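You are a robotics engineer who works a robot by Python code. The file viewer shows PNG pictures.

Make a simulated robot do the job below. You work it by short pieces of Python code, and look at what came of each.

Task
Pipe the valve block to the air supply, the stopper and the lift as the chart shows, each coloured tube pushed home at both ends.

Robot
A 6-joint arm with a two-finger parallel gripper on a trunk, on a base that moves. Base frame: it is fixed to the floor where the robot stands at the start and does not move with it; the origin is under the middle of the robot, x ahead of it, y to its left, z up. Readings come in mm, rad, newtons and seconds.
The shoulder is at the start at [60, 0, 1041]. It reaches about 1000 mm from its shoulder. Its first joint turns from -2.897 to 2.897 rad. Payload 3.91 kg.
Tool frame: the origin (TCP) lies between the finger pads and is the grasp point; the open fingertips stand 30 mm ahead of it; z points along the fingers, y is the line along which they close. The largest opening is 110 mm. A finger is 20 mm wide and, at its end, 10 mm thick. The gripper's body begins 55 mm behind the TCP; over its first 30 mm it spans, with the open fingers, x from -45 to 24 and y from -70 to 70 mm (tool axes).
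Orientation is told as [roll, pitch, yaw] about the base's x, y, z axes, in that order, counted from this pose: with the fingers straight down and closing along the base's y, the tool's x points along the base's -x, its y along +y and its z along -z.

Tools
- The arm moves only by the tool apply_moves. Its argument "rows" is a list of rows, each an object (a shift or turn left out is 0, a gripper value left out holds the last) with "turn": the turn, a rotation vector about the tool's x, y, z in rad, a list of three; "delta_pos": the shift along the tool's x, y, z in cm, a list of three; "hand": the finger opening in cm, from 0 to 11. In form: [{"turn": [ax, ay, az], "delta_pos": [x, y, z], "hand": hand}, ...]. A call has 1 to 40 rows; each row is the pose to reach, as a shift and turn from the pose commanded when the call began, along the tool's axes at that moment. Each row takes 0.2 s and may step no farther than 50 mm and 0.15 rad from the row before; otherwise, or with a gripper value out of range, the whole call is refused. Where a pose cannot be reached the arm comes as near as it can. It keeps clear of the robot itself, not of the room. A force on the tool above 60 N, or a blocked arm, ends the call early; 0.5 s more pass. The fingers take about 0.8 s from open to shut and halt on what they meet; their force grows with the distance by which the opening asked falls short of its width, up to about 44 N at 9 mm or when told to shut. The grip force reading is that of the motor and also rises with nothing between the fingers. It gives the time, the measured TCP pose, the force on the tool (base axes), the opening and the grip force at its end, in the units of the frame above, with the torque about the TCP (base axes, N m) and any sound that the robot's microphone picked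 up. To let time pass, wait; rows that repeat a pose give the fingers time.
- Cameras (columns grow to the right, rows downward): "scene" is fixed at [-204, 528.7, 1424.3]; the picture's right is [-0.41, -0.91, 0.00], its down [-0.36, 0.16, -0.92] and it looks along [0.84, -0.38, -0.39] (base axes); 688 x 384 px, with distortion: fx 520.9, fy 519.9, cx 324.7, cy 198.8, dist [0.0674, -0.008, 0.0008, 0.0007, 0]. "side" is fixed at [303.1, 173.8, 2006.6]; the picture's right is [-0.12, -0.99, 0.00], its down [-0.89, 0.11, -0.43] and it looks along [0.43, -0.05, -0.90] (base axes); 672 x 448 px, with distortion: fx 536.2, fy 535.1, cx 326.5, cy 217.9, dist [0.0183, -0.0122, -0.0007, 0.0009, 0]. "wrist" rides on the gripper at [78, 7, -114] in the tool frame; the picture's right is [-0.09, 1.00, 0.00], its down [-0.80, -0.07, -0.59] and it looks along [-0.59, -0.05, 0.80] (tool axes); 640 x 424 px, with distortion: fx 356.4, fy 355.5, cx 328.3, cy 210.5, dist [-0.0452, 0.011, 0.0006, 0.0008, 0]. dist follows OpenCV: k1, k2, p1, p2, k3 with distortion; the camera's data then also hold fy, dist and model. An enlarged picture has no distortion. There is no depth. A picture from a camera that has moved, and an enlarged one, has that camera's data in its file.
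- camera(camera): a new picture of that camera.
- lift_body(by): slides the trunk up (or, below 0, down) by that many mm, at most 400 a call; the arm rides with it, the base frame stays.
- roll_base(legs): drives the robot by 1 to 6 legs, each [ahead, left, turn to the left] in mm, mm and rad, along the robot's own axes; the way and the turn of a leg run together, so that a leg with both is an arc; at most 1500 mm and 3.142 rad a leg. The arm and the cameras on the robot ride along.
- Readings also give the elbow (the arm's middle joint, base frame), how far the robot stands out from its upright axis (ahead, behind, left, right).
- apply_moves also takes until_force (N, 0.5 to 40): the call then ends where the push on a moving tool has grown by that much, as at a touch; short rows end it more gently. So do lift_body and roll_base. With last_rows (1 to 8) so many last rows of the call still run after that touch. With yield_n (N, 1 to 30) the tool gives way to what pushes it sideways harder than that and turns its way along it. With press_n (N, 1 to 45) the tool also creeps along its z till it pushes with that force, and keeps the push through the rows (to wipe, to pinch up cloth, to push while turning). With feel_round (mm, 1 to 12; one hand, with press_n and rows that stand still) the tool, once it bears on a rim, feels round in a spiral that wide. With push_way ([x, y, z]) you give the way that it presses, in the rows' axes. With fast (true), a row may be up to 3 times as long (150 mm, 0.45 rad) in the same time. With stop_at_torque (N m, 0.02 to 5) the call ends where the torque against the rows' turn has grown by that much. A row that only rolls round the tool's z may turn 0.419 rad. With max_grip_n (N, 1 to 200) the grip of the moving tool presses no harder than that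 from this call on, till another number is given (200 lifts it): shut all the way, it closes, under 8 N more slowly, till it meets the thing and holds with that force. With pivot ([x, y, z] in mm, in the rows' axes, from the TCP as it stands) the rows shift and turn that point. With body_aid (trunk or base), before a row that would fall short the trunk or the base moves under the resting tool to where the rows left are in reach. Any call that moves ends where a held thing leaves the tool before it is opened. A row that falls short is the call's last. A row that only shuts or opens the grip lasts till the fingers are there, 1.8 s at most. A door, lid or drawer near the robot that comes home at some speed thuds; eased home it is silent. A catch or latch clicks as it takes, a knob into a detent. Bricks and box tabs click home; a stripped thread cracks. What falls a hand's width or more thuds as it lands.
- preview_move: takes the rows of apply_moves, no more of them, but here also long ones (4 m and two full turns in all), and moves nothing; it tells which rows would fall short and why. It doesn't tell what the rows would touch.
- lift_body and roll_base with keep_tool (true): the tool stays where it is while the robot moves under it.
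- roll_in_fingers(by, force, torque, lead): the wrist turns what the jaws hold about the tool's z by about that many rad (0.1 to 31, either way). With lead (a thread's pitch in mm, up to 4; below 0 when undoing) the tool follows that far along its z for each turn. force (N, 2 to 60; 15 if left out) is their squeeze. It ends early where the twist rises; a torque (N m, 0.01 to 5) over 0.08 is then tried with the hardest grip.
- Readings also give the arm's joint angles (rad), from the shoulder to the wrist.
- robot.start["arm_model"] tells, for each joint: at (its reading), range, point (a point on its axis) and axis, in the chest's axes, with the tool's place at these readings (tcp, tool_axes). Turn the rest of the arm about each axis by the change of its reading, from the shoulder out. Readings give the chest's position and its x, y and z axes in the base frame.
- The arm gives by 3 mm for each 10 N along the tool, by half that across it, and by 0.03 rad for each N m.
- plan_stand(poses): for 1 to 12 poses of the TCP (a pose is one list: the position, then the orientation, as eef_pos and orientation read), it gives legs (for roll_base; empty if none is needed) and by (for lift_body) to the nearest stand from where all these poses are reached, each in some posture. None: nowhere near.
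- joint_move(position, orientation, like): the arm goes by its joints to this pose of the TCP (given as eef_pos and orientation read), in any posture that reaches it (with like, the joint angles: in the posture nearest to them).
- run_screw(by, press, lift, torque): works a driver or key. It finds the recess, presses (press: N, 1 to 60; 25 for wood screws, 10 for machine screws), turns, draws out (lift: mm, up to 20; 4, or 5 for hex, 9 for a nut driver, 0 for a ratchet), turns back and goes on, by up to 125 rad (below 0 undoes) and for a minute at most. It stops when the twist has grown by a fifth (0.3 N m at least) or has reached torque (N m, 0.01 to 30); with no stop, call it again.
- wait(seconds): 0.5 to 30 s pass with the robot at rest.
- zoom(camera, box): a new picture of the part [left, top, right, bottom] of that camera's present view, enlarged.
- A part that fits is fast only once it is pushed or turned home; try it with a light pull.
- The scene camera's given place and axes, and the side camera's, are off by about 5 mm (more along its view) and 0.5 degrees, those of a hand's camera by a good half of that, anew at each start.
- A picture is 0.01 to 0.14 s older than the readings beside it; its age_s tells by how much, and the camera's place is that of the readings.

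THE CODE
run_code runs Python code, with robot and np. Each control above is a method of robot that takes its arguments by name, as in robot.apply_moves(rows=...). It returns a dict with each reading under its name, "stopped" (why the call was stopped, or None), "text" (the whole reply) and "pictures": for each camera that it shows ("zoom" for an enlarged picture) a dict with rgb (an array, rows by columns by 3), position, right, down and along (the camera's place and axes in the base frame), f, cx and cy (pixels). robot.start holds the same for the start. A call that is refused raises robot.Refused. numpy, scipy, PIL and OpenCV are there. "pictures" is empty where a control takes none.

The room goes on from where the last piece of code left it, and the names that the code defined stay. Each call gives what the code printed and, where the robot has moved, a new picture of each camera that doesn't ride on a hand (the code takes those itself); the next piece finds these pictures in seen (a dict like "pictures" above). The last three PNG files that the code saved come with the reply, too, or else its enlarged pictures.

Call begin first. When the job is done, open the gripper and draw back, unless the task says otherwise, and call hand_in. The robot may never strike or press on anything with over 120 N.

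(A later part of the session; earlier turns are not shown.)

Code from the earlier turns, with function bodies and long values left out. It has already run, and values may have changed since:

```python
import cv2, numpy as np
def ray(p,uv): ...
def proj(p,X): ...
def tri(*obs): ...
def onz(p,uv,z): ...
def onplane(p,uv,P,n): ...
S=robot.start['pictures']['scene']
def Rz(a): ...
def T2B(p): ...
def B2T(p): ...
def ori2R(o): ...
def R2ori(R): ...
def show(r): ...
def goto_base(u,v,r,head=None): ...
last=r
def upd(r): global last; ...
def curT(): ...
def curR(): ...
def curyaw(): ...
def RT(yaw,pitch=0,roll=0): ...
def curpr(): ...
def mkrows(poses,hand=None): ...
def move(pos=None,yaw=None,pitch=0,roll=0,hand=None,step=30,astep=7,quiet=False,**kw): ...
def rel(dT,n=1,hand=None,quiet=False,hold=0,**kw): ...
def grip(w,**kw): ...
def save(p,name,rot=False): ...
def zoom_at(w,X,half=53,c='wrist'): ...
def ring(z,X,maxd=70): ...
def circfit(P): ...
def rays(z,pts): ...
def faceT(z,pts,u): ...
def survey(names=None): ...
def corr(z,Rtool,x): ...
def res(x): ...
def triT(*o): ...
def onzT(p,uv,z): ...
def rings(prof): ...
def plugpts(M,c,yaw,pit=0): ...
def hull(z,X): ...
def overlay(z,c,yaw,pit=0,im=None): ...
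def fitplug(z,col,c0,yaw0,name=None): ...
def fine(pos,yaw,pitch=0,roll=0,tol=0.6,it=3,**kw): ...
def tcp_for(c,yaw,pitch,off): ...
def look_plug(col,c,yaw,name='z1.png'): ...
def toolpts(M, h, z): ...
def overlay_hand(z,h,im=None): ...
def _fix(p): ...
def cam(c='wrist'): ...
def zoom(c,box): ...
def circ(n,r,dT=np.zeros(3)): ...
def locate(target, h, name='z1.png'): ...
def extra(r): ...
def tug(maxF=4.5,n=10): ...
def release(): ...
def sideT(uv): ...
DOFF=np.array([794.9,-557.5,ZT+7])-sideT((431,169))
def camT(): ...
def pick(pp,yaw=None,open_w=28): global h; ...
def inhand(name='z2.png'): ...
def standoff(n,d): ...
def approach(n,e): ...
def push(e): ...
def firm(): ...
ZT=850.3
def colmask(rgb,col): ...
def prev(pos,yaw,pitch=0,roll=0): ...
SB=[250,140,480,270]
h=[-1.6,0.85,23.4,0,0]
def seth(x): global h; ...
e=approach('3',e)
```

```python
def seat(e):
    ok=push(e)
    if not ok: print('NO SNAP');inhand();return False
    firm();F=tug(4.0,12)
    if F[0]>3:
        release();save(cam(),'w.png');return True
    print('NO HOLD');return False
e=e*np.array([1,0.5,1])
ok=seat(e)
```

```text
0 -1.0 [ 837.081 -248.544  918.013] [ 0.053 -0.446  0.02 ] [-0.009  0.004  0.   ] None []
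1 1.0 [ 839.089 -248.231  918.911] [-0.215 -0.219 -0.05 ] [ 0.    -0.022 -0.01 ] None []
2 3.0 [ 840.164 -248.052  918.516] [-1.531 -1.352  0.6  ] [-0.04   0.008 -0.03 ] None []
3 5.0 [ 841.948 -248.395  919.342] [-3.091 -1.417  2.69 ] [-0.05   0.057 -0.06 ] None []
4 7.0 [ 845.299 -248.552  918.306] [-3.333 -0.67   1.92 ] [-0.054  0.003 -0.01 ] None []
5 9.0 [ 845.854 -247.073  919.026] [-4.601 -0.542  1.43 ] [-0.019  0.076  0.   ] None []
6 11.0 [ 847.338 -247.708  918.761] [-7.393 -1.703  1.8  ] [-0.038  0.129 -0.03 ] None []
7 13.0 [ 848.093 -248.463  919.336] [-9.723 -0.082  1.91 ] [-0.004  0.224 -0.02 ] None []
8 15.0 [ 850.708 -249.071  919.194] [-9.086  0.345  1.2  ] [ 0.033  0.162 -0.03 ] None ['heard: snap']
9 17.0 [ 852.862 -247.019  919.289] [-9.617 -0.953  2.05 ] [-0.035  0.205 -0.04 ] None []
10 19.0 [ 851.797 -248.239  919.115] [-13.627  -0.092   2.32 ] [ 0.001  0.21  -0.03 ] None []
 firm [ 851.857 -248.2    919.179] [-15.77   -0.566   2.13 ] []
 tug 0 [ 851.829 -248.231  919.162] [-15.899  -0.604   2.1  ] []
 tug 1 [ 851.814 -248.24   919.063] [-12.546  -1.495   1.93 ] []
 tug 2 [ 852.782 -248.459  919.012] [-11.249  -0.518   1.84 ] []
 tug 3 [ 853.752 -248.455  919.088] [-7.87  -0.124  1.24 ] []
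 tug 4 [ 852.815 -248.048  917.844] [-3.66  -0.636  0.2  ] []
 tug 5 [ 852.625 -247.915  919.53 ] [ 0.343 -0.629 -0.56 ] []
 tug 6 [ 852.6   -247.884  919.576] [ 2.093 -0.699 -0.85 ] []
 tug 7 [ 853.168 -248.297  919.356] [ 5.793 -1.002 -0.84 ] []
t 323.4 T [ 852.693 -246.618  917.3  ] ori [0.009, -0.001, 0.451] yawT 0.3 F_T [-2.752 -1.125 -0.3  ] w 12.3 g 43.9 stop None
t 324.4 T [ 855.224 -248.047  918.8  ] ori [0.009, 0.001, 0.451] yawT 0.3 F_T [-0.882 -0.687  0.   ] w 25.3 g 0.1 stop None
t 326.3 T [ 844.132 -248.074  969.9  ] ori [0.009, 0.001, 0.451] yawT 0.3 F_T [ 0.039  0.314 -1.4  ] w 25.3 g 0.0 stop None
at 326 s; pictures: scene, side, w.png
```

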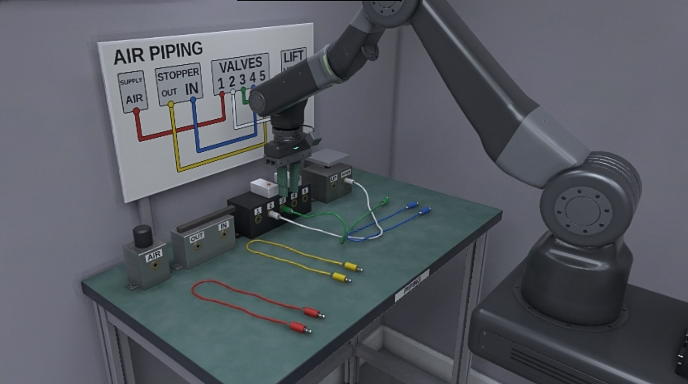

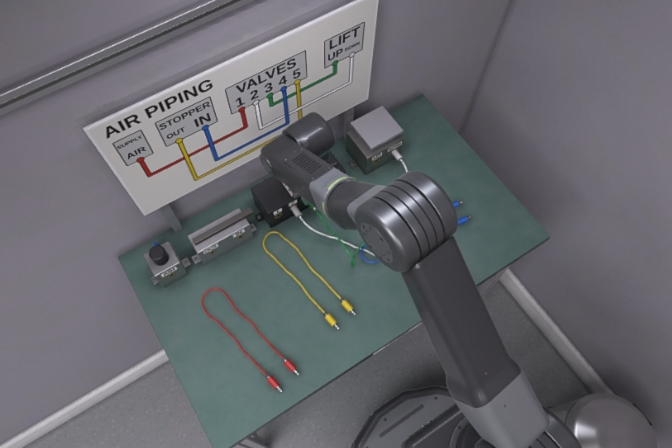

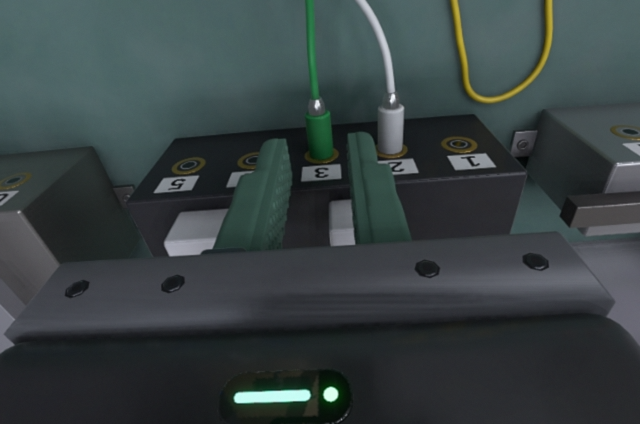

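```python
def seth(x):
    global h
    h=[x+0.68*0.8,0.85,22.6,0,0]
move([800,-300,1020],0)
c=onzT(seen['scene'],(385,201),ZT+7)+np.array([794.9,-557.5,ZT+7])-onzT(S,(379,193),ZT+7);print(c)
move([c[0],c[1],1000],-70)
move([c[0],c[1],940],-70,hand=28)
pp=look_plug('green',c,-70)
save(zoom('scene',[340,175,430,240]),'a.png')
```

```text
t 327.3 T [ 800.147 -300.107 1019.1  ] ori [0.003, -0.008, 0.44] yawT -0.3 F_T [ 0.369 -0.619  0.9  ] w 25.3 g 0.0 stop None
[ 749.757 -520.672  857.3  ]
t 330.7 T [ 749.479 -522.011 1000.6  ] ori [-0.007, 0.001, -0.777] yawT -70.0 F_T [-0.121 -0.718 -0.3  ] w 25.3 g 0.1 stop None
t 331.8 T [ 750.276 -519.178  940.5  ] ori [0.002, -0.002, -0.776] yawT -70.0 F_T [ 0.468 -1.11  -0.7  ] w 28.1 g 0.0 stop None
green u 751.1 v -517.2 yaw -73.2 shrink 0.04 med 0.12
at 332 s; pictures: scene, side, w.png, z1.png, a.png
```

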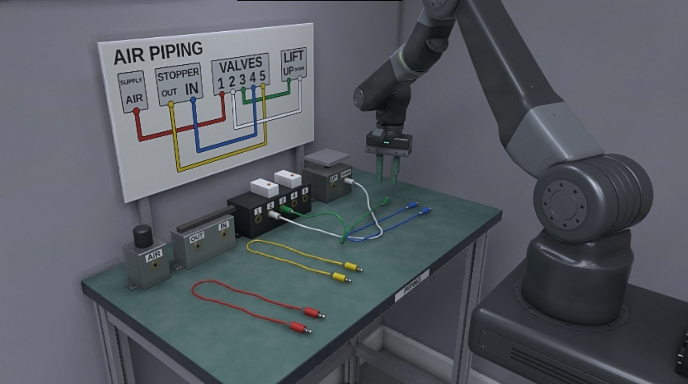

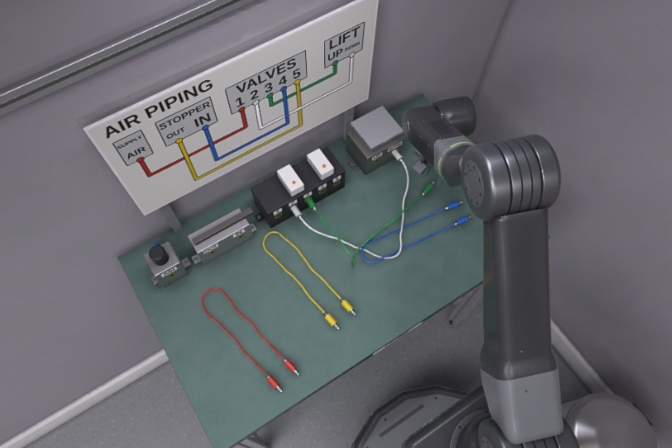

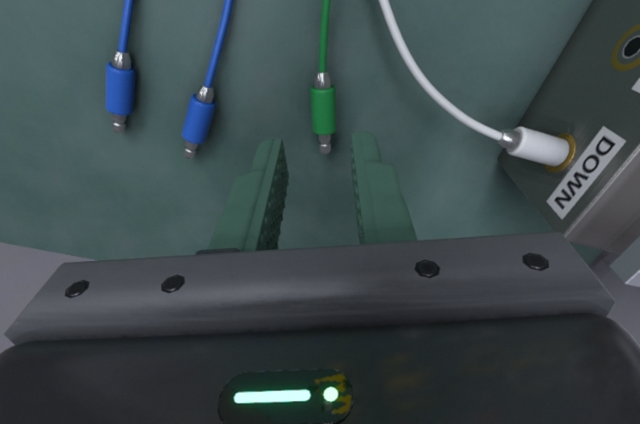

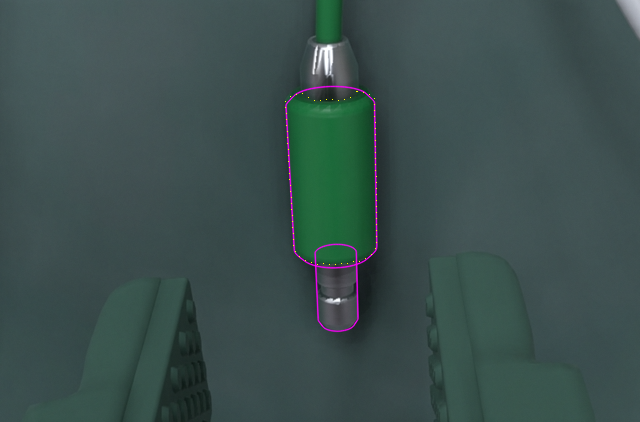

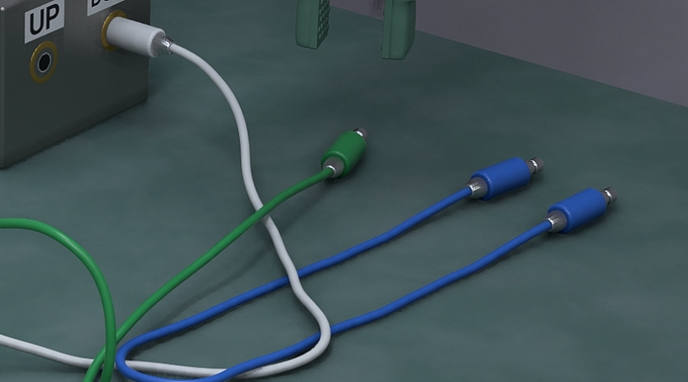

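```python
if pick(pp):
    rel([0,0,50],n=4);inhand()
    move([770,-540,1040],-30,step=12)
    save(zoom('scene',SB),'a.png')
    move([790,-445,990],0,step=12)
    save(zoom('scene',SB),'b.png')
```

```text
t 338.0 T [ 750.589 -514.341  880.4  ] ori [0.0, 0.0, -0.829] yawT -73.0 F_T [ 0.043  0.09  -0.3  ] w 28.1 g 0.0 stop stopped in row 11: the force on the tool changed by as much as was asked; the commanded pose now lies on the row's line, as far along as the tool got
t 339.4 T [ 750.903 -514.38   882.   ] ori [-0.002, 0.001, -0.835] yawT -73.3 F_T [-0.443 -0.232  0.5  ] w 12.4 g 43.9 stop None
touch z 880.2813537639718 in hand [-1.85  -0.511 23.386] pitch (np.float64(0.057295779513082325), np.float64(-0.11459155902616465))
t 340.7 T [ 750.162 -515.467  930.5  ] ori [-0.002, 0.001, -0.835] yawT -73.3 F_T [0.215 0.451 0.3  ] w 12.4 g 44.1 stop None
t 343.5 T [ 770.999 -539.144 1039.3  ] ori [0.0, -0.001, -0.076] yawT -29.9 F_T [-0.24  0.89 -0.1 ] w 12.4 g 44.2 stop None
t 346.1 T [ 788.566 -444.708  991.   ] ori [0.004, 0.001, 0.44] yawT -0.3 F_T [ 0.929  0.554 -0.3  ] w 12.4 g 44.1 stop None
at 346 s; pictures: scene, side, z2.png, a.png, b.png
```

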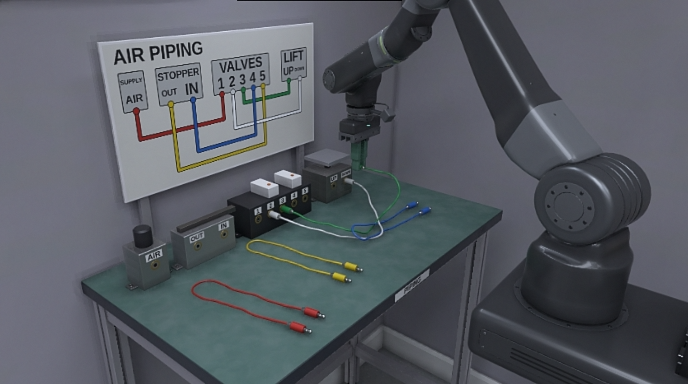

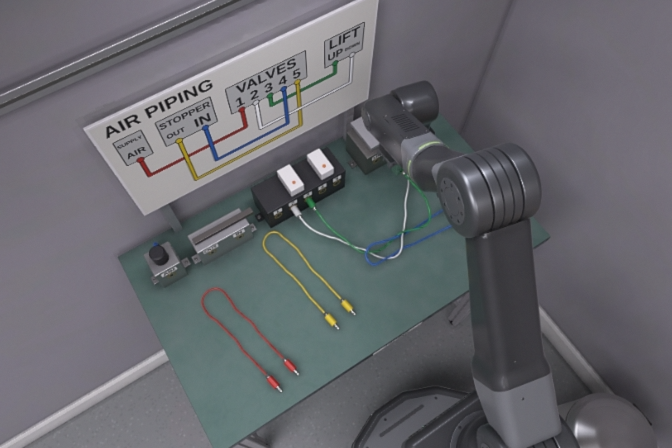

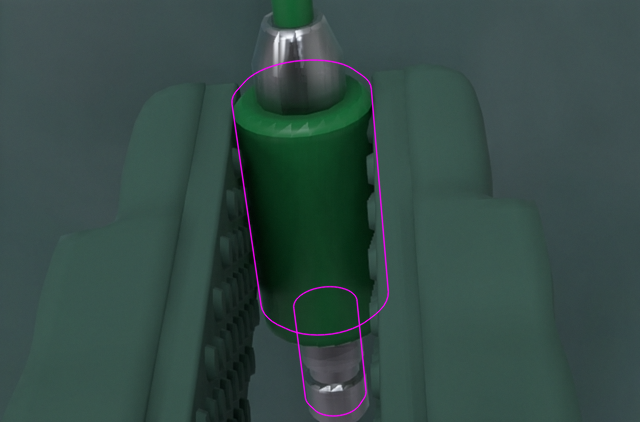

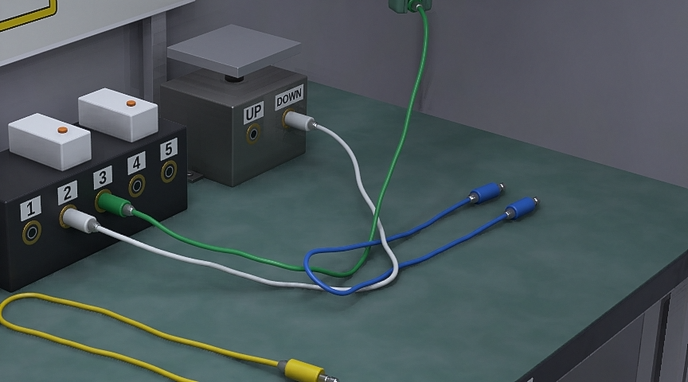

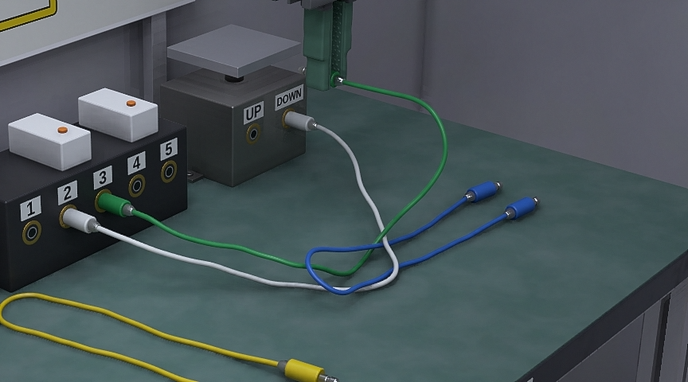

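```python
save(zoom('scene',[335,205,400,250]),'a.png')
save(zoom('side',[340,210,440,277]),'b.png')
```

```text
at 346 s; pictures: a.png, b.png
```

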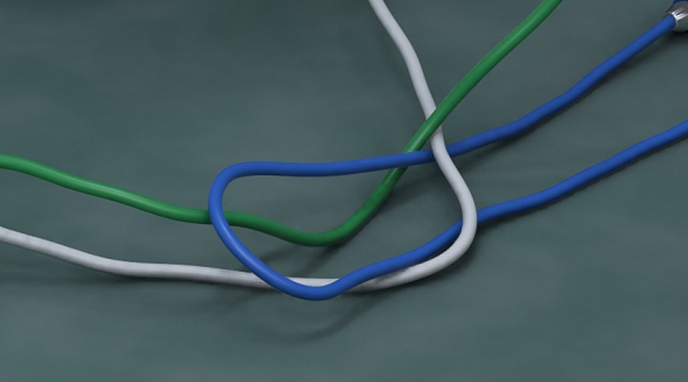

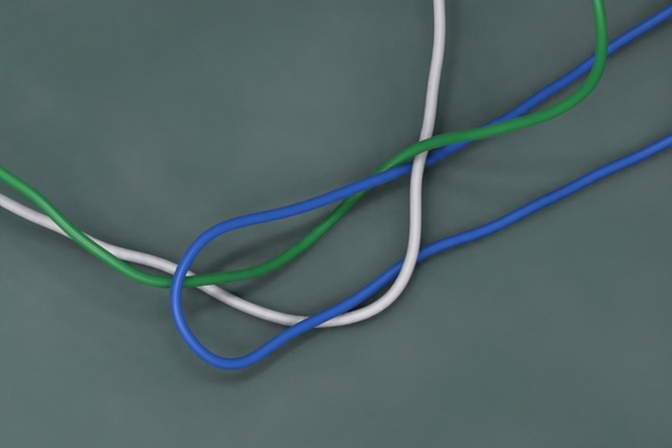

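```python
seth(-3.4)
def lineup(n):
    r=move(standoff(n,22)+[0,0,25],0,step=10,until_force=5)
    if r['stopped']: return None
    r=rel(standoff(n,12)-camT(),n=6,until_force=5)
    if r['stopped']: return None
    e=locate(n,h,'a.png')
    if np.hypot(e[1],e[2])>4: return None
    return approach(n,e)
e=lineup('UP')
```

```text
t 348.7 T [ 813.952 -441.194  943.9  ] ori [-0.006, -0.003, 0.45] yawT 0.3 F_T [-0.361  0.172  0.2  ] w 12.4 g 43.9 stop None
t 350.3 T [ 823.17  -441.381  918.2  ] ori [-0.006, -0.003, 0.45] yawT 0.3 F_T [ 0.499 -0.349 -0.2  ] w 12.4 g 44.7 stop None
rings [] d [0. 0. 0.] [ 2.373  0.294 -1.169] n 237 tip->hole [13.783 -0.016 -0.625] tool ori [-0.21  -0.203  0.16 ]
rings ['5'] d [ 1.874  0.816 -0.054] [1.114 0.066 0.943] n 296 tip->hole [3.502 0.226 0.213] tool ori [-0.174 -0.138  0.132]
at 352 s; pictures: scene, side, a.png, z1.png
```

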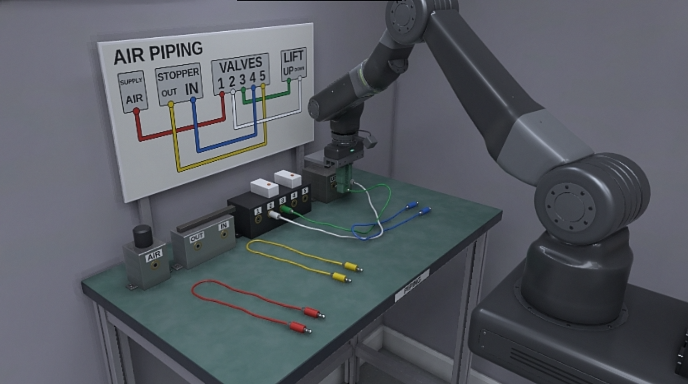

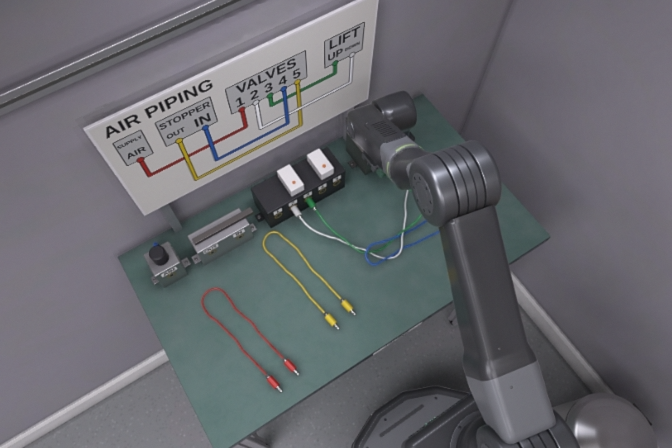

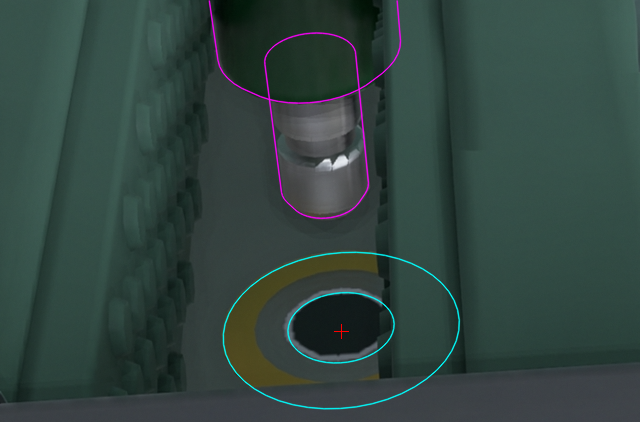

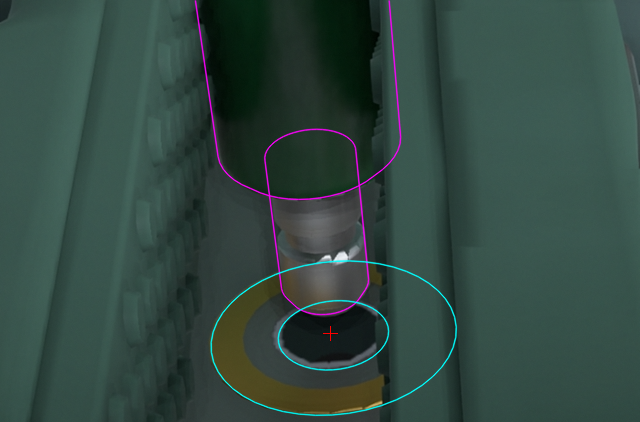

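```python
ok=seat(e*np.array([1,0.3,0]))
if ok: move([760,-420,1060],0)
```

```text
0 -1.0 [ 834.818 -442.504  917.807] [ 0.116  0.033 -0.28 ] [ 0.005 -0.036  0.   ] None []
1 1.0 [ 839.118 -442.508  918.302] [-0.34  0.24 -0.17] [0.   0.   0.01] None []
2 3.0 [ 839.587 -440.875  918.667] [-0.869 -1.358 -0.57 ] [-0.014  0.04  -0.02 ] None []
3 5.0 [ 840.975 -441.91   918.262] [-2.828 -0.169  0.08 ] [-0.019  0.076  0.01 ] None []
4 7.0 [ 843.274 -440.463  917.66 ] [-3.452 -0.78  -0.01 ] [-0.046  0.044 -0.04 ] None []
5 9.0 [ 846.122 -441.843  919.346] [-3.334  0.072  0.14 ] [-0.024  0.067  0.   ] None []
6 11.0 [ 844.801 -441.348  919.08 ] [-6.202 -1.573  0.9  ] [ 0.02   0.112 -0.02 ] None []
7 13.0 [ 846.329 -441.043  918.611] [-8.853 -1.627  1.88 ] [-0.007  0.147 -0.06 ] None []
8 15.0 [ 849.205 -442.22   918.415] [-9.106 -1.484  1.33 ] [-0.016  0.152 -0.02 ] None []
9 17.0 [ 851.176 -442.839  918.658] [-8.937 -0.967  1.42 ] [-0.043  0.165 -0.03 ] None ['heard: snap']
10 19.0 [ 851.263 -440.894  919.514] [-12.967   0.501   2.12 ] [ 0.019  0.202 -0.03 ] None []
 firm [ 851.322 -440.913  919.605] [-14.403  -0.21    1.97 ] []
 tug 0 [ 851.302 -440.831  919.549] [-13.256   0.407   1.83 ] []
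 tug 1 [ 851.323 -440.839  919.491] [-11.66   -0.776   1.82 ] []
 tug 2 [ 851.114 -441.191  919.426] [-10.178   0.102   1.73 ] []
 tug 3 [ 851.572 -442.157  918.666] [-6.471 -0.071  1.03 ] []
 tug 4 [ 852.125 -441.916  918.558] [-1.954 -1.007  0.35 ] []
 tug 5 [ 851.076 -441.902  918.702] [ 0.814 -2.637 -0.44 ] []
 tug 6 [ 851.034 -441.919  918.752] [ 3.015 -1.715 -0.71 ] []
 tug 7 [ 850.892 -442.707  917.966] [ 6.009 -1.525 -1.58 ] []
t 371.1 T [ 851.477 -441.033  918.3  ] ori [-0.007, -0.004, 0.449] yawT 0.2 F_T [-0.404  0.082  0.   ] w 12.4 g 44.2 stop None
t 372.1 T [ 853.192 -441.851  918.2  ] ori [-0.005, -0.002, 0.449] yawT 0.2 F_T [ 0.675 -0.211  0.4  ] w 25.2 g 0.0 stop None
t 374.0 T [ 843.498 -440.108  969.   ] ori [-0.005, -0.002, 0.449] yawT 0.2 F_T [-0.301 -0.632 -0.1  ] w 25.2 g 0.1 stop None
t 375.8 T [ 759.187 -421.055 1057.8  ] ori [0.002, -0.001, 0.449] yawT 0.2 F_T [-0.49  -0.099 -0.5  ] w 25.2 g 0.1 stop None
at 376 s; pictures: scene, side, w.png
```

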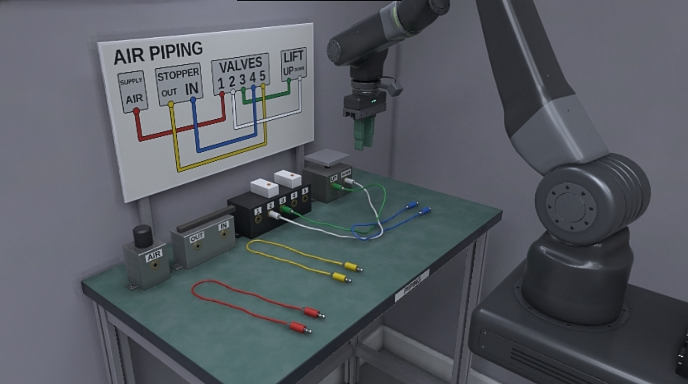

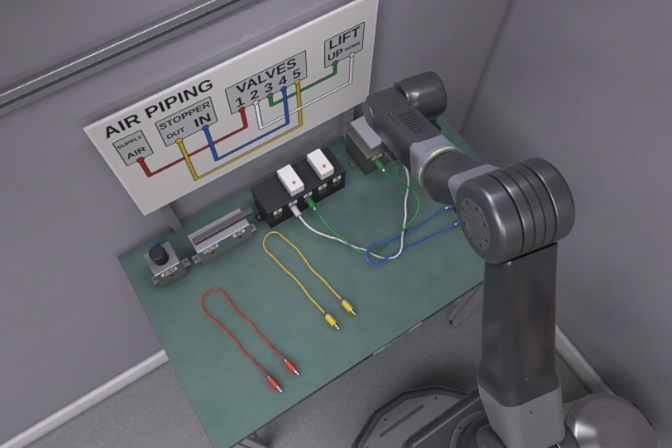

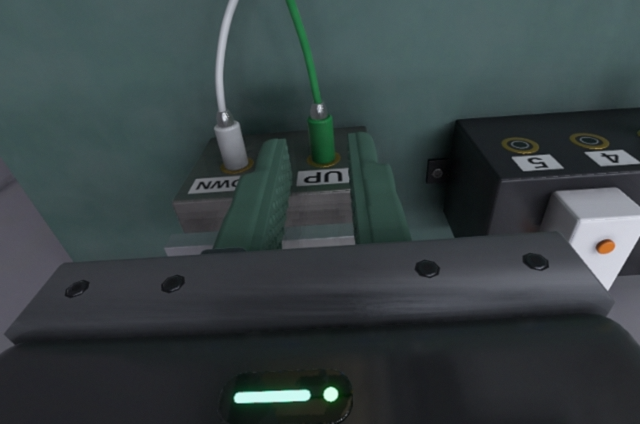

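```python
c=sideT((274,383))+DOFF;print(c,sideT((291,367))+DOFF)
move([640,-50,1020],100,step=35)
move([c[0],c[1],990],185,step=30)
print(last['joint angles'])
move([c[0],c[1],935],185,hand=28)
pp=look_plug('red',c,185)
```

```text
[558.158  29.709 857.3  ] [567.114 -16.585 857.3  ]
t 380.2 T [ 640.603  -50.175 1020.4  ] ori [0.001, 0.005, 2.188] yawT 99.9 F_T [-0.412  0.529 -0.3  ] w 25.2 g 0.0 stop None
t 383.6 T [558.228  30.774 990.3  ] ori [-0.002, 0.001, -2.609] yawT -175.0 F_T [-0.133 -0.047 -0.2  ] w 25.2 g 0.1 stop None
[-0.819, 0.637, 0.0, 1.709, 0.003, 0.794, -2.409]
t 384.6 T [558.313  28.629 935.2  ] ori [-0.002, -0.001, -2.61] yawT -175.0 F_T [-0.09   0.043  0.3  ] w 28.3 g 0.0 stop None
red u 557.3 v 26.8 yaw 192.0 shrink 0.26 med 0.15
at 385 s; pictures: scene, side, w.png, z1.png
```

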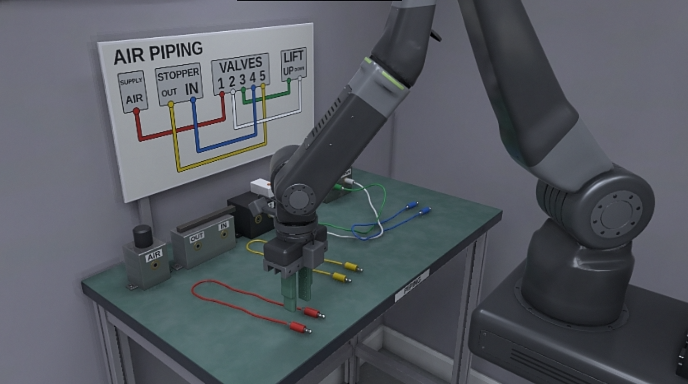

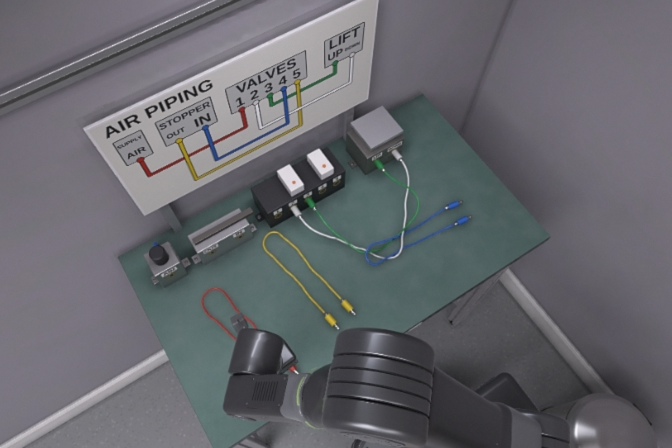

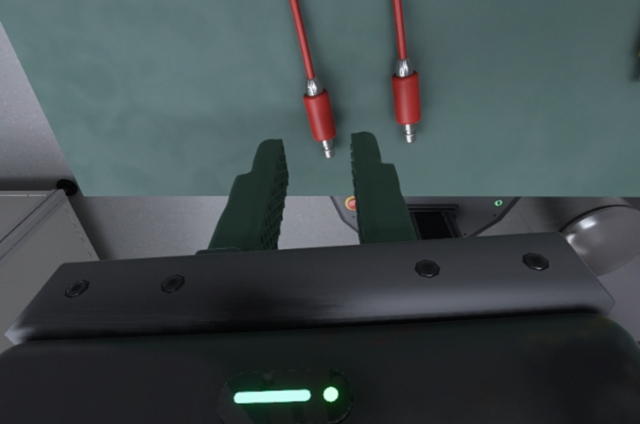

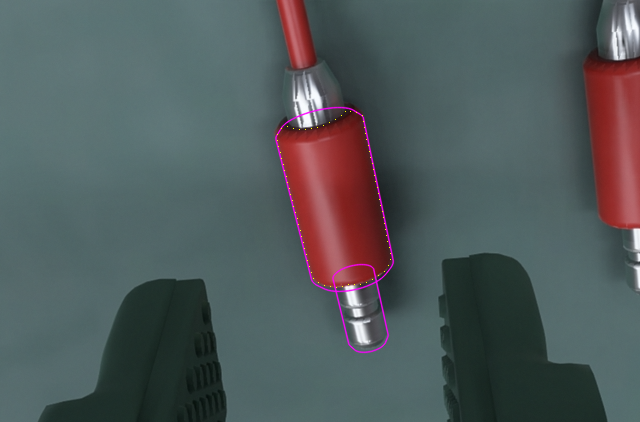

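```python
SB=[130,180,400,345]
if pick(pp):
    rel([0,0,40],n=4);inhand()
    move([640,70,1060],130,step=12,astep=4)
    move([760,0,1130],60,step=12,astep=4)
    save(zoom('scene',SB),'a.png')
    move([790,-167,1120],5,step=12,astep=4)
    save(zoom('scene',SB),'b.png')
```

```text
t 390.2 T [559.138  27.571 880.9  ] ori [0.005, -0.005, -2.491] yawT -168.2 F_T [-0.297 -0.855 -0.2  ] w 28.3 g 0.1 stop stopped in row 9: the force on the tool changed by as much as was asked; the commanded pose now lies on the row's line, as far along as the tool got
t 391.6 T [559.727  27.179 881.3  ] ori [0.002, 0.002, -2.49] yawT -168.2 F_T [-0.297 -0.855  0.2  ] w 12.3 g 43.6 stop None
touch z 880.7407933281874 in hand [-2.837 -1.655 22.576] pitch (np.float64(0.11459155902616465), np.float64(0.11459155902616465))
t 392.9 T [559.181  27.661 921.8  ] ori [0.002, 0.002, -2.49] yawT -168.2 F_T [-0.404  0.082 -0.5  ] w 12.3 g 43.9 stop None
t 396.9 T [ 640.336   70.052 1059.   ] ori [0.003, -0.001, 2.721] yawT 130.4 F_T [-0.129 -0.271 -0.3  ] w 12.3 g 44.1 stop None
t 401.4 T [ 761.593    0.472 1130.5  ] ori [0.005, 0.005, 1.487] yawT 59.7 F_T [ 0.181 -0.086 -0.7  ] w 12.3 g 43.9 stop None
t 406.7 T [ 789.186 -167.689 1119.6  ] ori [0.002, -0.003, 0.536] yawT 5.2 F_T [-0.275  0.353 -0.9  ] w 12.3 g 44.0 stop None
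at 407 s; pictures: scene, side, z2.png, a.png, b.png
```

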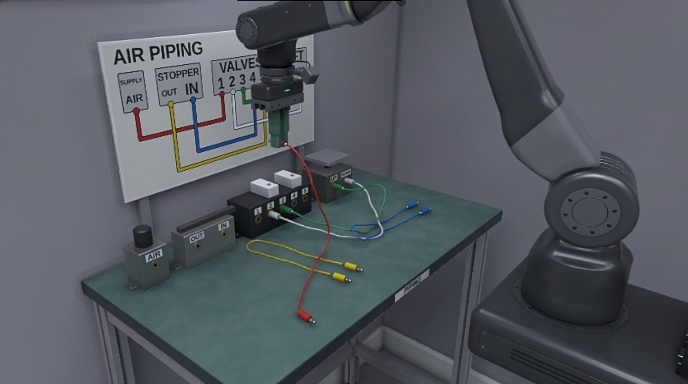

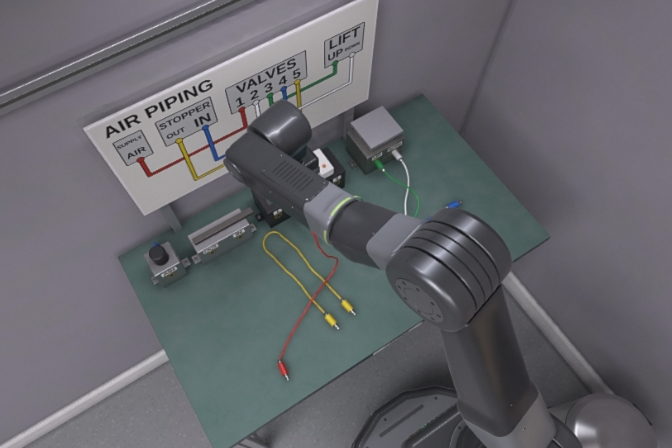

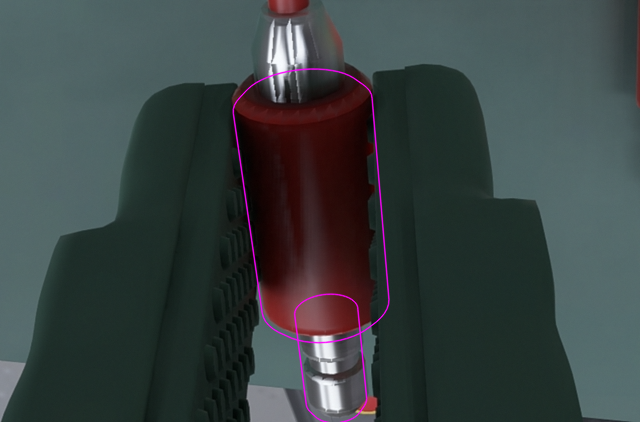

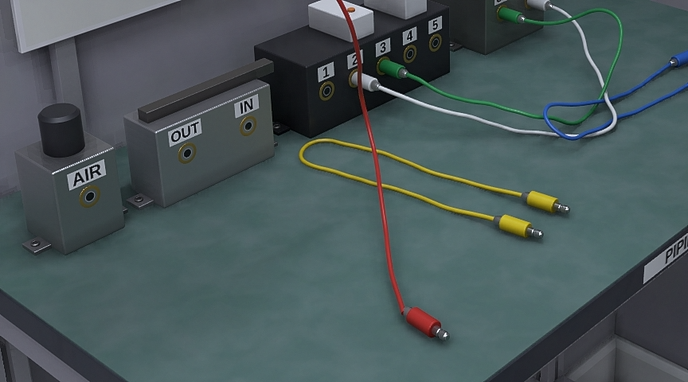

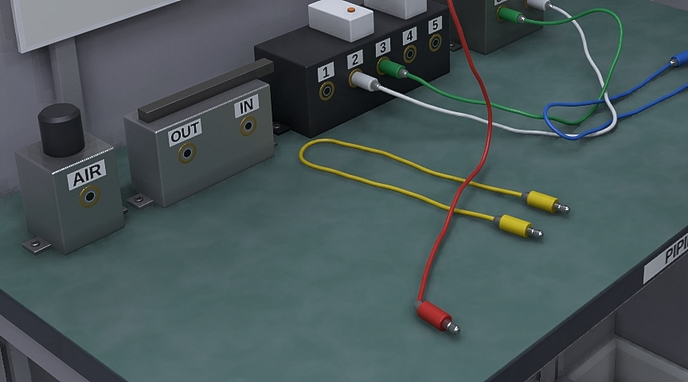

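```python
seth(-1.8)
move([805,-167,1030],0,step=10)
save(zoom('scene',SB),'b.png')
move([810,-167,970],0,step=10)
save(zoom('scene',SB),'c.png')
```

```text
t 409.5 T [ 805.718 -166.711 1029.4  ] ori [0.007, -0.002, 0.443] yawT -0.1 F_T [ 0.15  -0.847  0.2  ] w 12.3 g 44.3 stop None
t 411.3 T [ 810.05  -168.777  968.9  ] ori [-0.002, 0.001, 0.443] yawT -0.1 F_T [-0.404  0.082 -0.1  ] w 12.3 g 43.9 stop None
at 411 s; pictures: scene, side, b.png, c.png
```

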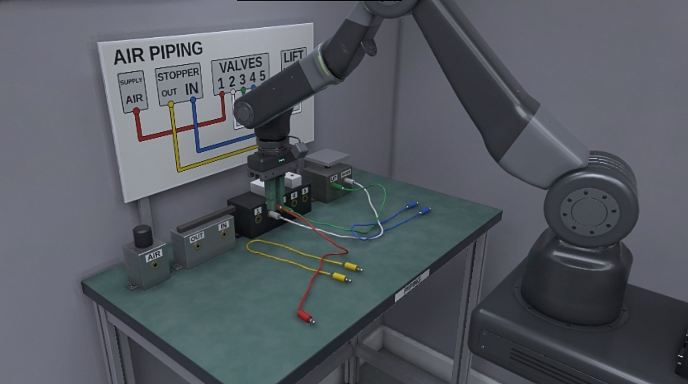

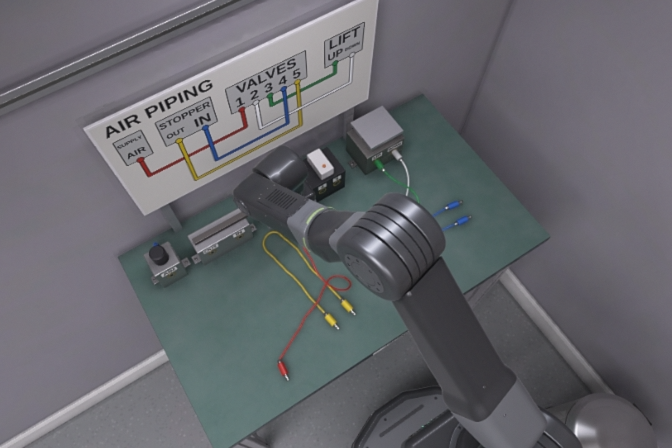

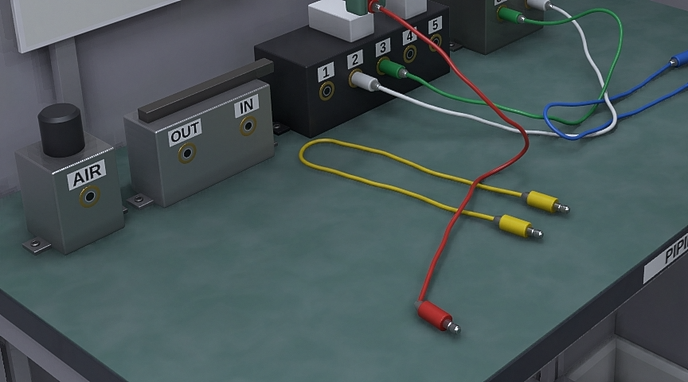

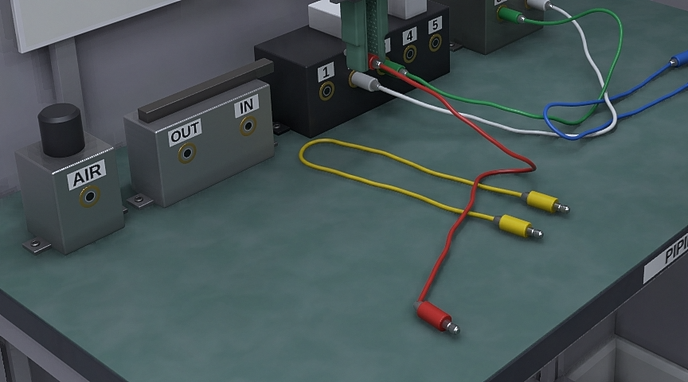

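```python
e=lineup('1')
```

```text
t 412.8 T [ 815.74  -166.837  944.4  ] ori [-0.002, 0.001, 0.444] yawT -0.1 F_T [ 0.047 -0.133 -0.6  ] w 12.3 g 44.0 stop None
t 414.4 T [ 824.875 -167.428  918.5  ] ori [-0.003, 0.001, 0.444] yawT -0.1 F_T [-0.318  0.262 -0.1  ] w 12.3 g 44.0 stop None
rings ['IN', '4'] d [ 2.053  0.882 -0.157] [1.908 0.623 0.426] n 256 tip->hole [13.145  1.133  0.272] tool ori [-0.048  0.001  0.065]
rings ['IN', '4'] d [1.502 1.001 0.534] [1.528 0.887 0.42 ] n 339 tip->hole [ 4.638 -1.025 -0.469] tool ori [-0.038 -0.073  0.001]
at 416 s; pictures: scene, side, a.png, z1.png
```

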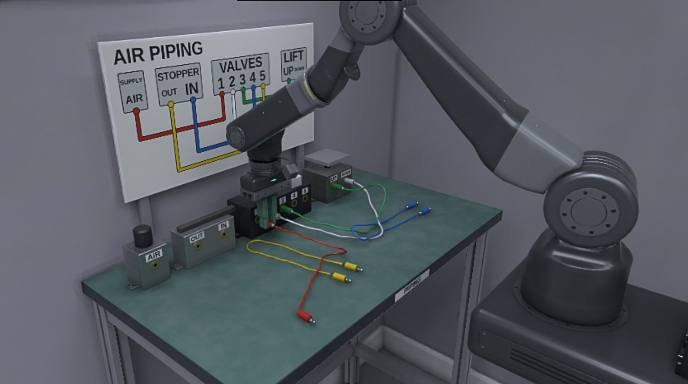

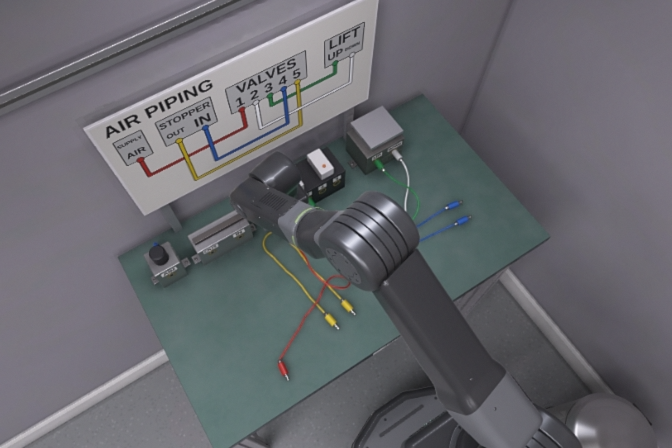

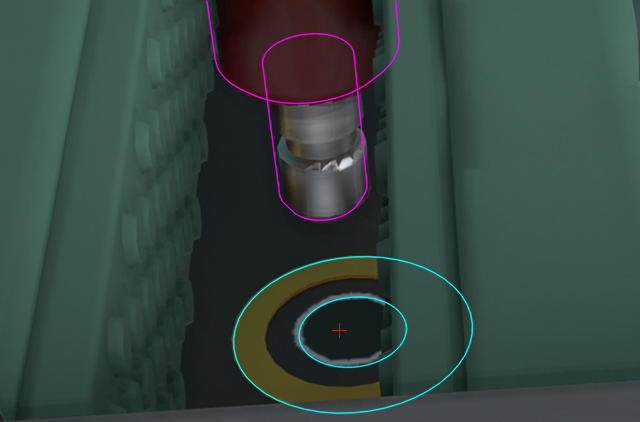

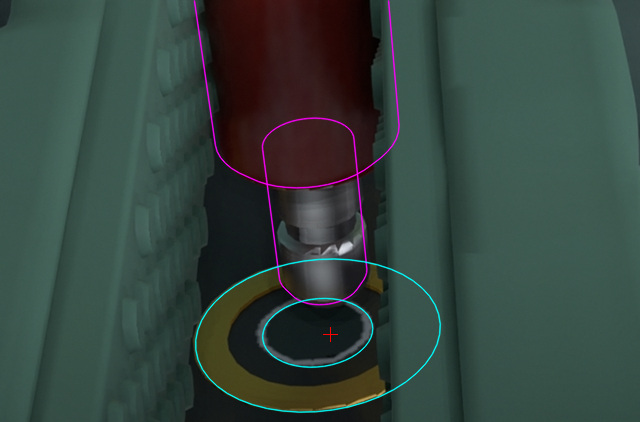

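```python
def trim(n,e,tol=0.7):
    for i in range(3):
        if np.hypot(e[1],e[2])<tol: break
        rel([0,e[1]*0.8,e[2]*0.8],hold=1,quiet=True);e=locate(n,h)
    return e
e=trim('1',e)
ok=seat(e*np.array([1,0.5,0.5]))
```

```text
rings ['IN', '4'] d [ 0.417 -0.288  0.344] [ 0.413 -0.491  0.187] n 305 tip->hole [3.85  0.128 0.612] tool ori [-0.092 -0.008  0.034]
0 -1.0 [ 836.596 -168.361  917.414] [-0.006 -0.152 -0.13 ] [-0.004 -0.009  0.   ] None []
1 1.0 [ 838.804 -168.082  919.073] [0.167 0.419 0.07 ] [ 0.031 -0.004  0.03 ] None []
2 3.0 [ 840.753 -166.68   919.133] [-0.679 -1.006 -0.73 ] [-0.059  0.062 -0.02 ] None []
3 5.0 [ 842.151 -168.446  919.097] [-2.62  -0.313 -0.01 ] [-0.001  0.067 -0.03 ] None []
4 7.0 [ 843.118 -168.94   918.84 ] [-3.606 -0.939 -0.29 ] [-0.024  0.111 -0.01 ] None []
5 9.0 [ 845.086 -168.639  919.682] [-3.413 -0.931 -1.09 ] [-0.024  0.111 -0.02 ] None []
6 11.0 [ 846.814 -167.195  919.443] [-7.361 -0.799 -0.11 ] [-0.053  0.191 -0.06 ] None []
7 13.0 [ 848.01  -167.462  919.306] [-9.938 -0.024  0.56 ] [0.015 0.17  0.01 ] None []
8 15.0 [ 851.609 -168.117  919.336] [-9.085  0.023  0.68 ] [-0.008  0.215 -0.07 ] None []
9 17.0 [ 853.396 -168.195  918.959] [-8.873 -0.322  0.97 ] [-0.021  0.187 -0.02 ] None ['heard: snap']
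10 19.0 [ 853.304 -167.39   918.86 ] [-13.572   0.302   1.63 ] [-0.023  0.255  0.03 ] None []
 firm [ 853.283 -167.367  918.844] [-14.339   0.181   1.54 ] []
 tug 0 [ 853.355 -167.391  918.931] [-14.954   0.563   1.74 ] []
 tug 1 [ 853.31  -167.351  918.809] [-11.514   0.273   1.07 ] []
 tug 2 [ 853.141 -167.424  917.403] [-7.828 -0.244  0.81 ] []
 tug 3 [ 851.675 -167.758  919.169] [-6.977 -0.528 -0.12 ] []
 tug 4 [ 851.604 -167.778  919.074] [-3.672 -0.753 -0.3  ] []
 tug 5 [ 851.847 -166.83   918.631] [-1.502  0.451 -0.54 ] []
 tug 6 [ 852.609 -166.238  919.549] [ 3.394  0.309 -1.96 ] []
 tug 7 [ 852.695 -167.681  917.93 ] [ 7.121  0.226 -2.21 ] []
t 435.8 T [ 853.457 -167.433  918.6  ] ori [-0.002, 0.004, 0.443] yawT -0.1 F_T [-2.482 -1.254 -2.4  ] w 12.3 g 43.8 stop None
t 436.8 T [ 853.948 -167.335  918.8  ] ori [-0.002, -0.004, 0.444] yawT -0.1 F_T [ 0.644 -0.972  0.2  ] w 25.6 g 0.0 stop None
t 438.6 T [ 843.84  -167.389  968.7  ] ori [-0.002, -0.004, 0.444] yawT -0.1 F_T [-0.812  0.387  0.7  ] w 25.6 g 0.0 stop None
at 439 s; pictures: scene, side, z1.png, w.png
```

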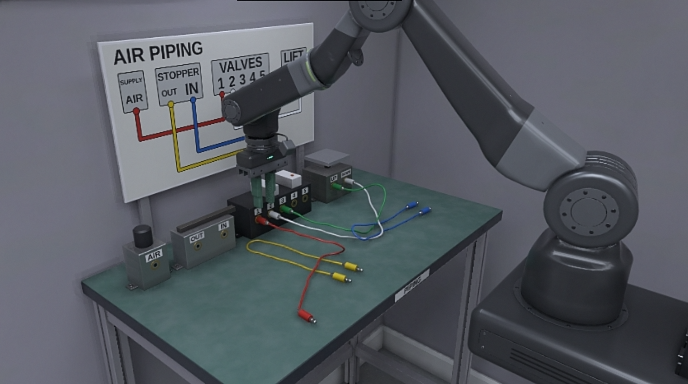

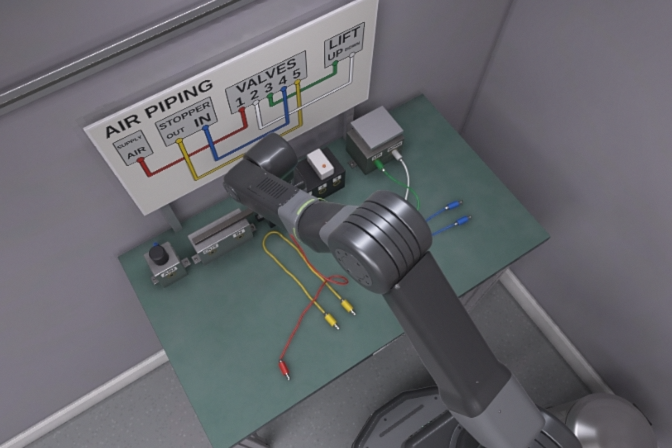

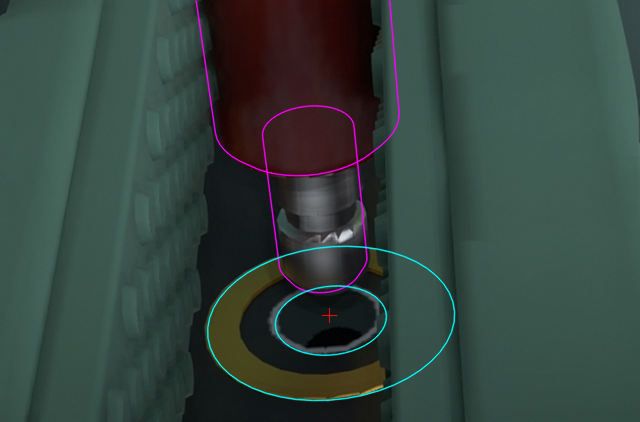

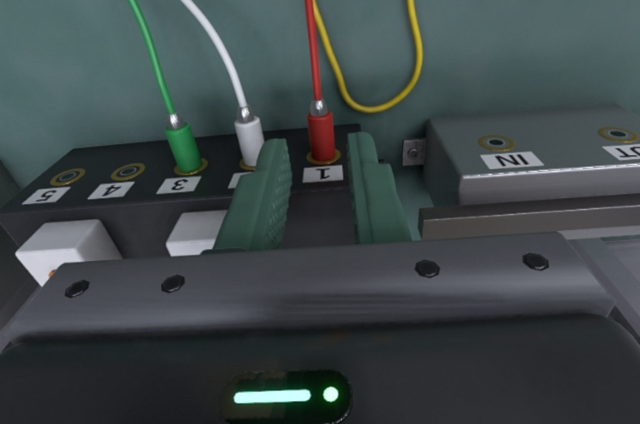

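```python
c=sideT((284,370))+DOFF;print(c)
move([760,-140,1020],20,step=30)
move([c[0],c[1],1000],178,step=30)
move([c[0],c[1],935],178,hand=28)
pp=look_plug('red',c,178)
```

```text
[569.697  -1.087 857.3  ]
t 440.2 T [ 759.41  -139.526 1020.3  ] ori [-0.003, 0.001, 0.794] yawT 20.0 F_T [-0.34  -0.946 -0.4  ] w 25.6 g 0.1 stop None
t 446.3 T [ 569.519   -1.534 1000.9  ] ori [-0.002, -0.003, -2.728] yawT -181.8 F_T [ 0.576  0.279 -0.2  ] w 25.6 g 0.1 stop None
t 447.4 T [570.525  -2.678 934.7  ] ori [-0.001, -0.005, -2.728] yawT -181.8 F_T [-0.189  0.533  0.   ] w 28.3 g 0.0 stop None
red u 569.4 v -6.1 yaw 174.9 shrink 0.18 med 0.13
at 447 s; pictures: scene, side, w.png, z1.png
```

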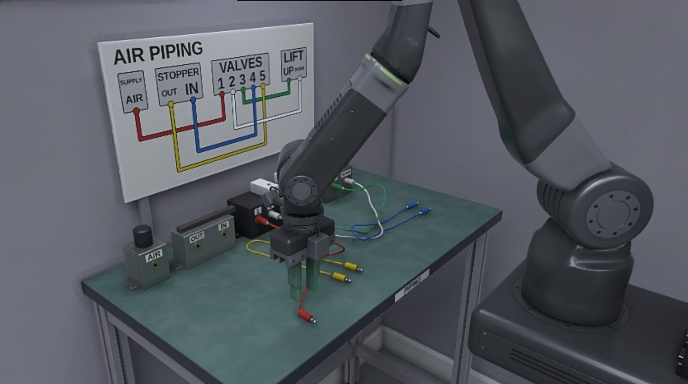

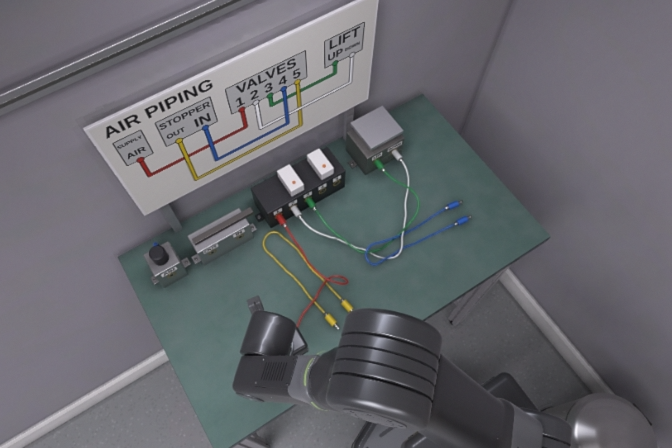

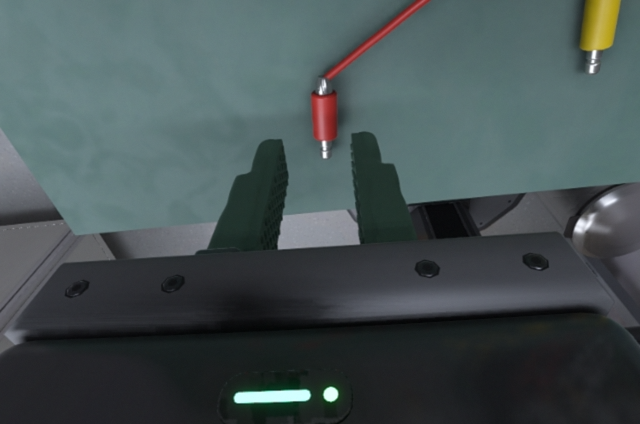

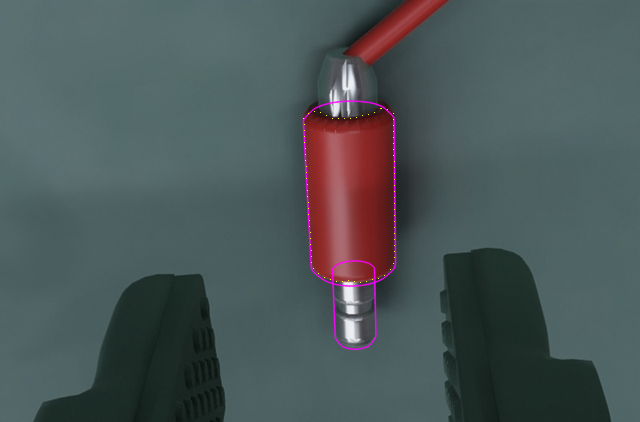

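```python
if pick(pp):
    rel([0,0,40],n=4);inhand()
    move([620,80,1000],110,step=12,astep=4)
    move([730,130,1020],40,step=12,astep=4)
    move([785,103,980],0,step=12,astep=4)
    a=zoom('scene',[110,200,210,300]);save(a,'a.png')
    b=zoom('side',[130,225,230,292]);save(b,'b.png')
```

```text
t 453.8 T [571.614  -5.968 880.   ] ori [0.004, 0.004, -2.786] yawT -185.1 F_T [ 0.589 -0.392 -0.5  ] w 28.3 g 0.0 stop stopped in row 12: the force on the tool changed by as much as was asked; the commanded pose now lies on the row's line, as far along as the tool got
t 455.2 T [571.549  -7.266 881.1  ] ori [0.006, 0.002, -2.791] yawT -185.4 F_T [-0.468  1.11   0.6  ] w 12.0 g 44.4 stop None
touch z 879.9687684530836 in hand [-1.353  0.237 22.711] pitch (np.float64(0.11459155902616465), np.float64(0.34377467707849396))
t 456.4 T [570.87   -6.831 920.2  ] ori [0.005, 0.004, -2.791] yawT -185.4 F_T [-0.125 -0.494  0.2  ] w 12.0 g 43.3 stop None
t 460.5 T [ 620.33   80.37 1000.7 ] ori [-0.003, 0.001, 2.367] yawT 110.1 F_T [-0.099  0.49  -0.1  ] w 12.0 g 44.1 stop None
t 465.0 T [ 729.62   129.949 1020.2  ] ori [0.0, 0.003, 1.142] yawT 39.9 F_T [0.521 0.86  1.   ] w 12.0 g 44.0 stop None
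t 467.9 T [784.498 103.774 980.   ] ori [0.001, -0.001, 0.444] yawT -0.1 F_T [-0.043 -0.09  -0.6  ] w 12.0 g 44.0 stop None
at 468 s; pictures: scene, side, z2.png, a.png, b.png
```

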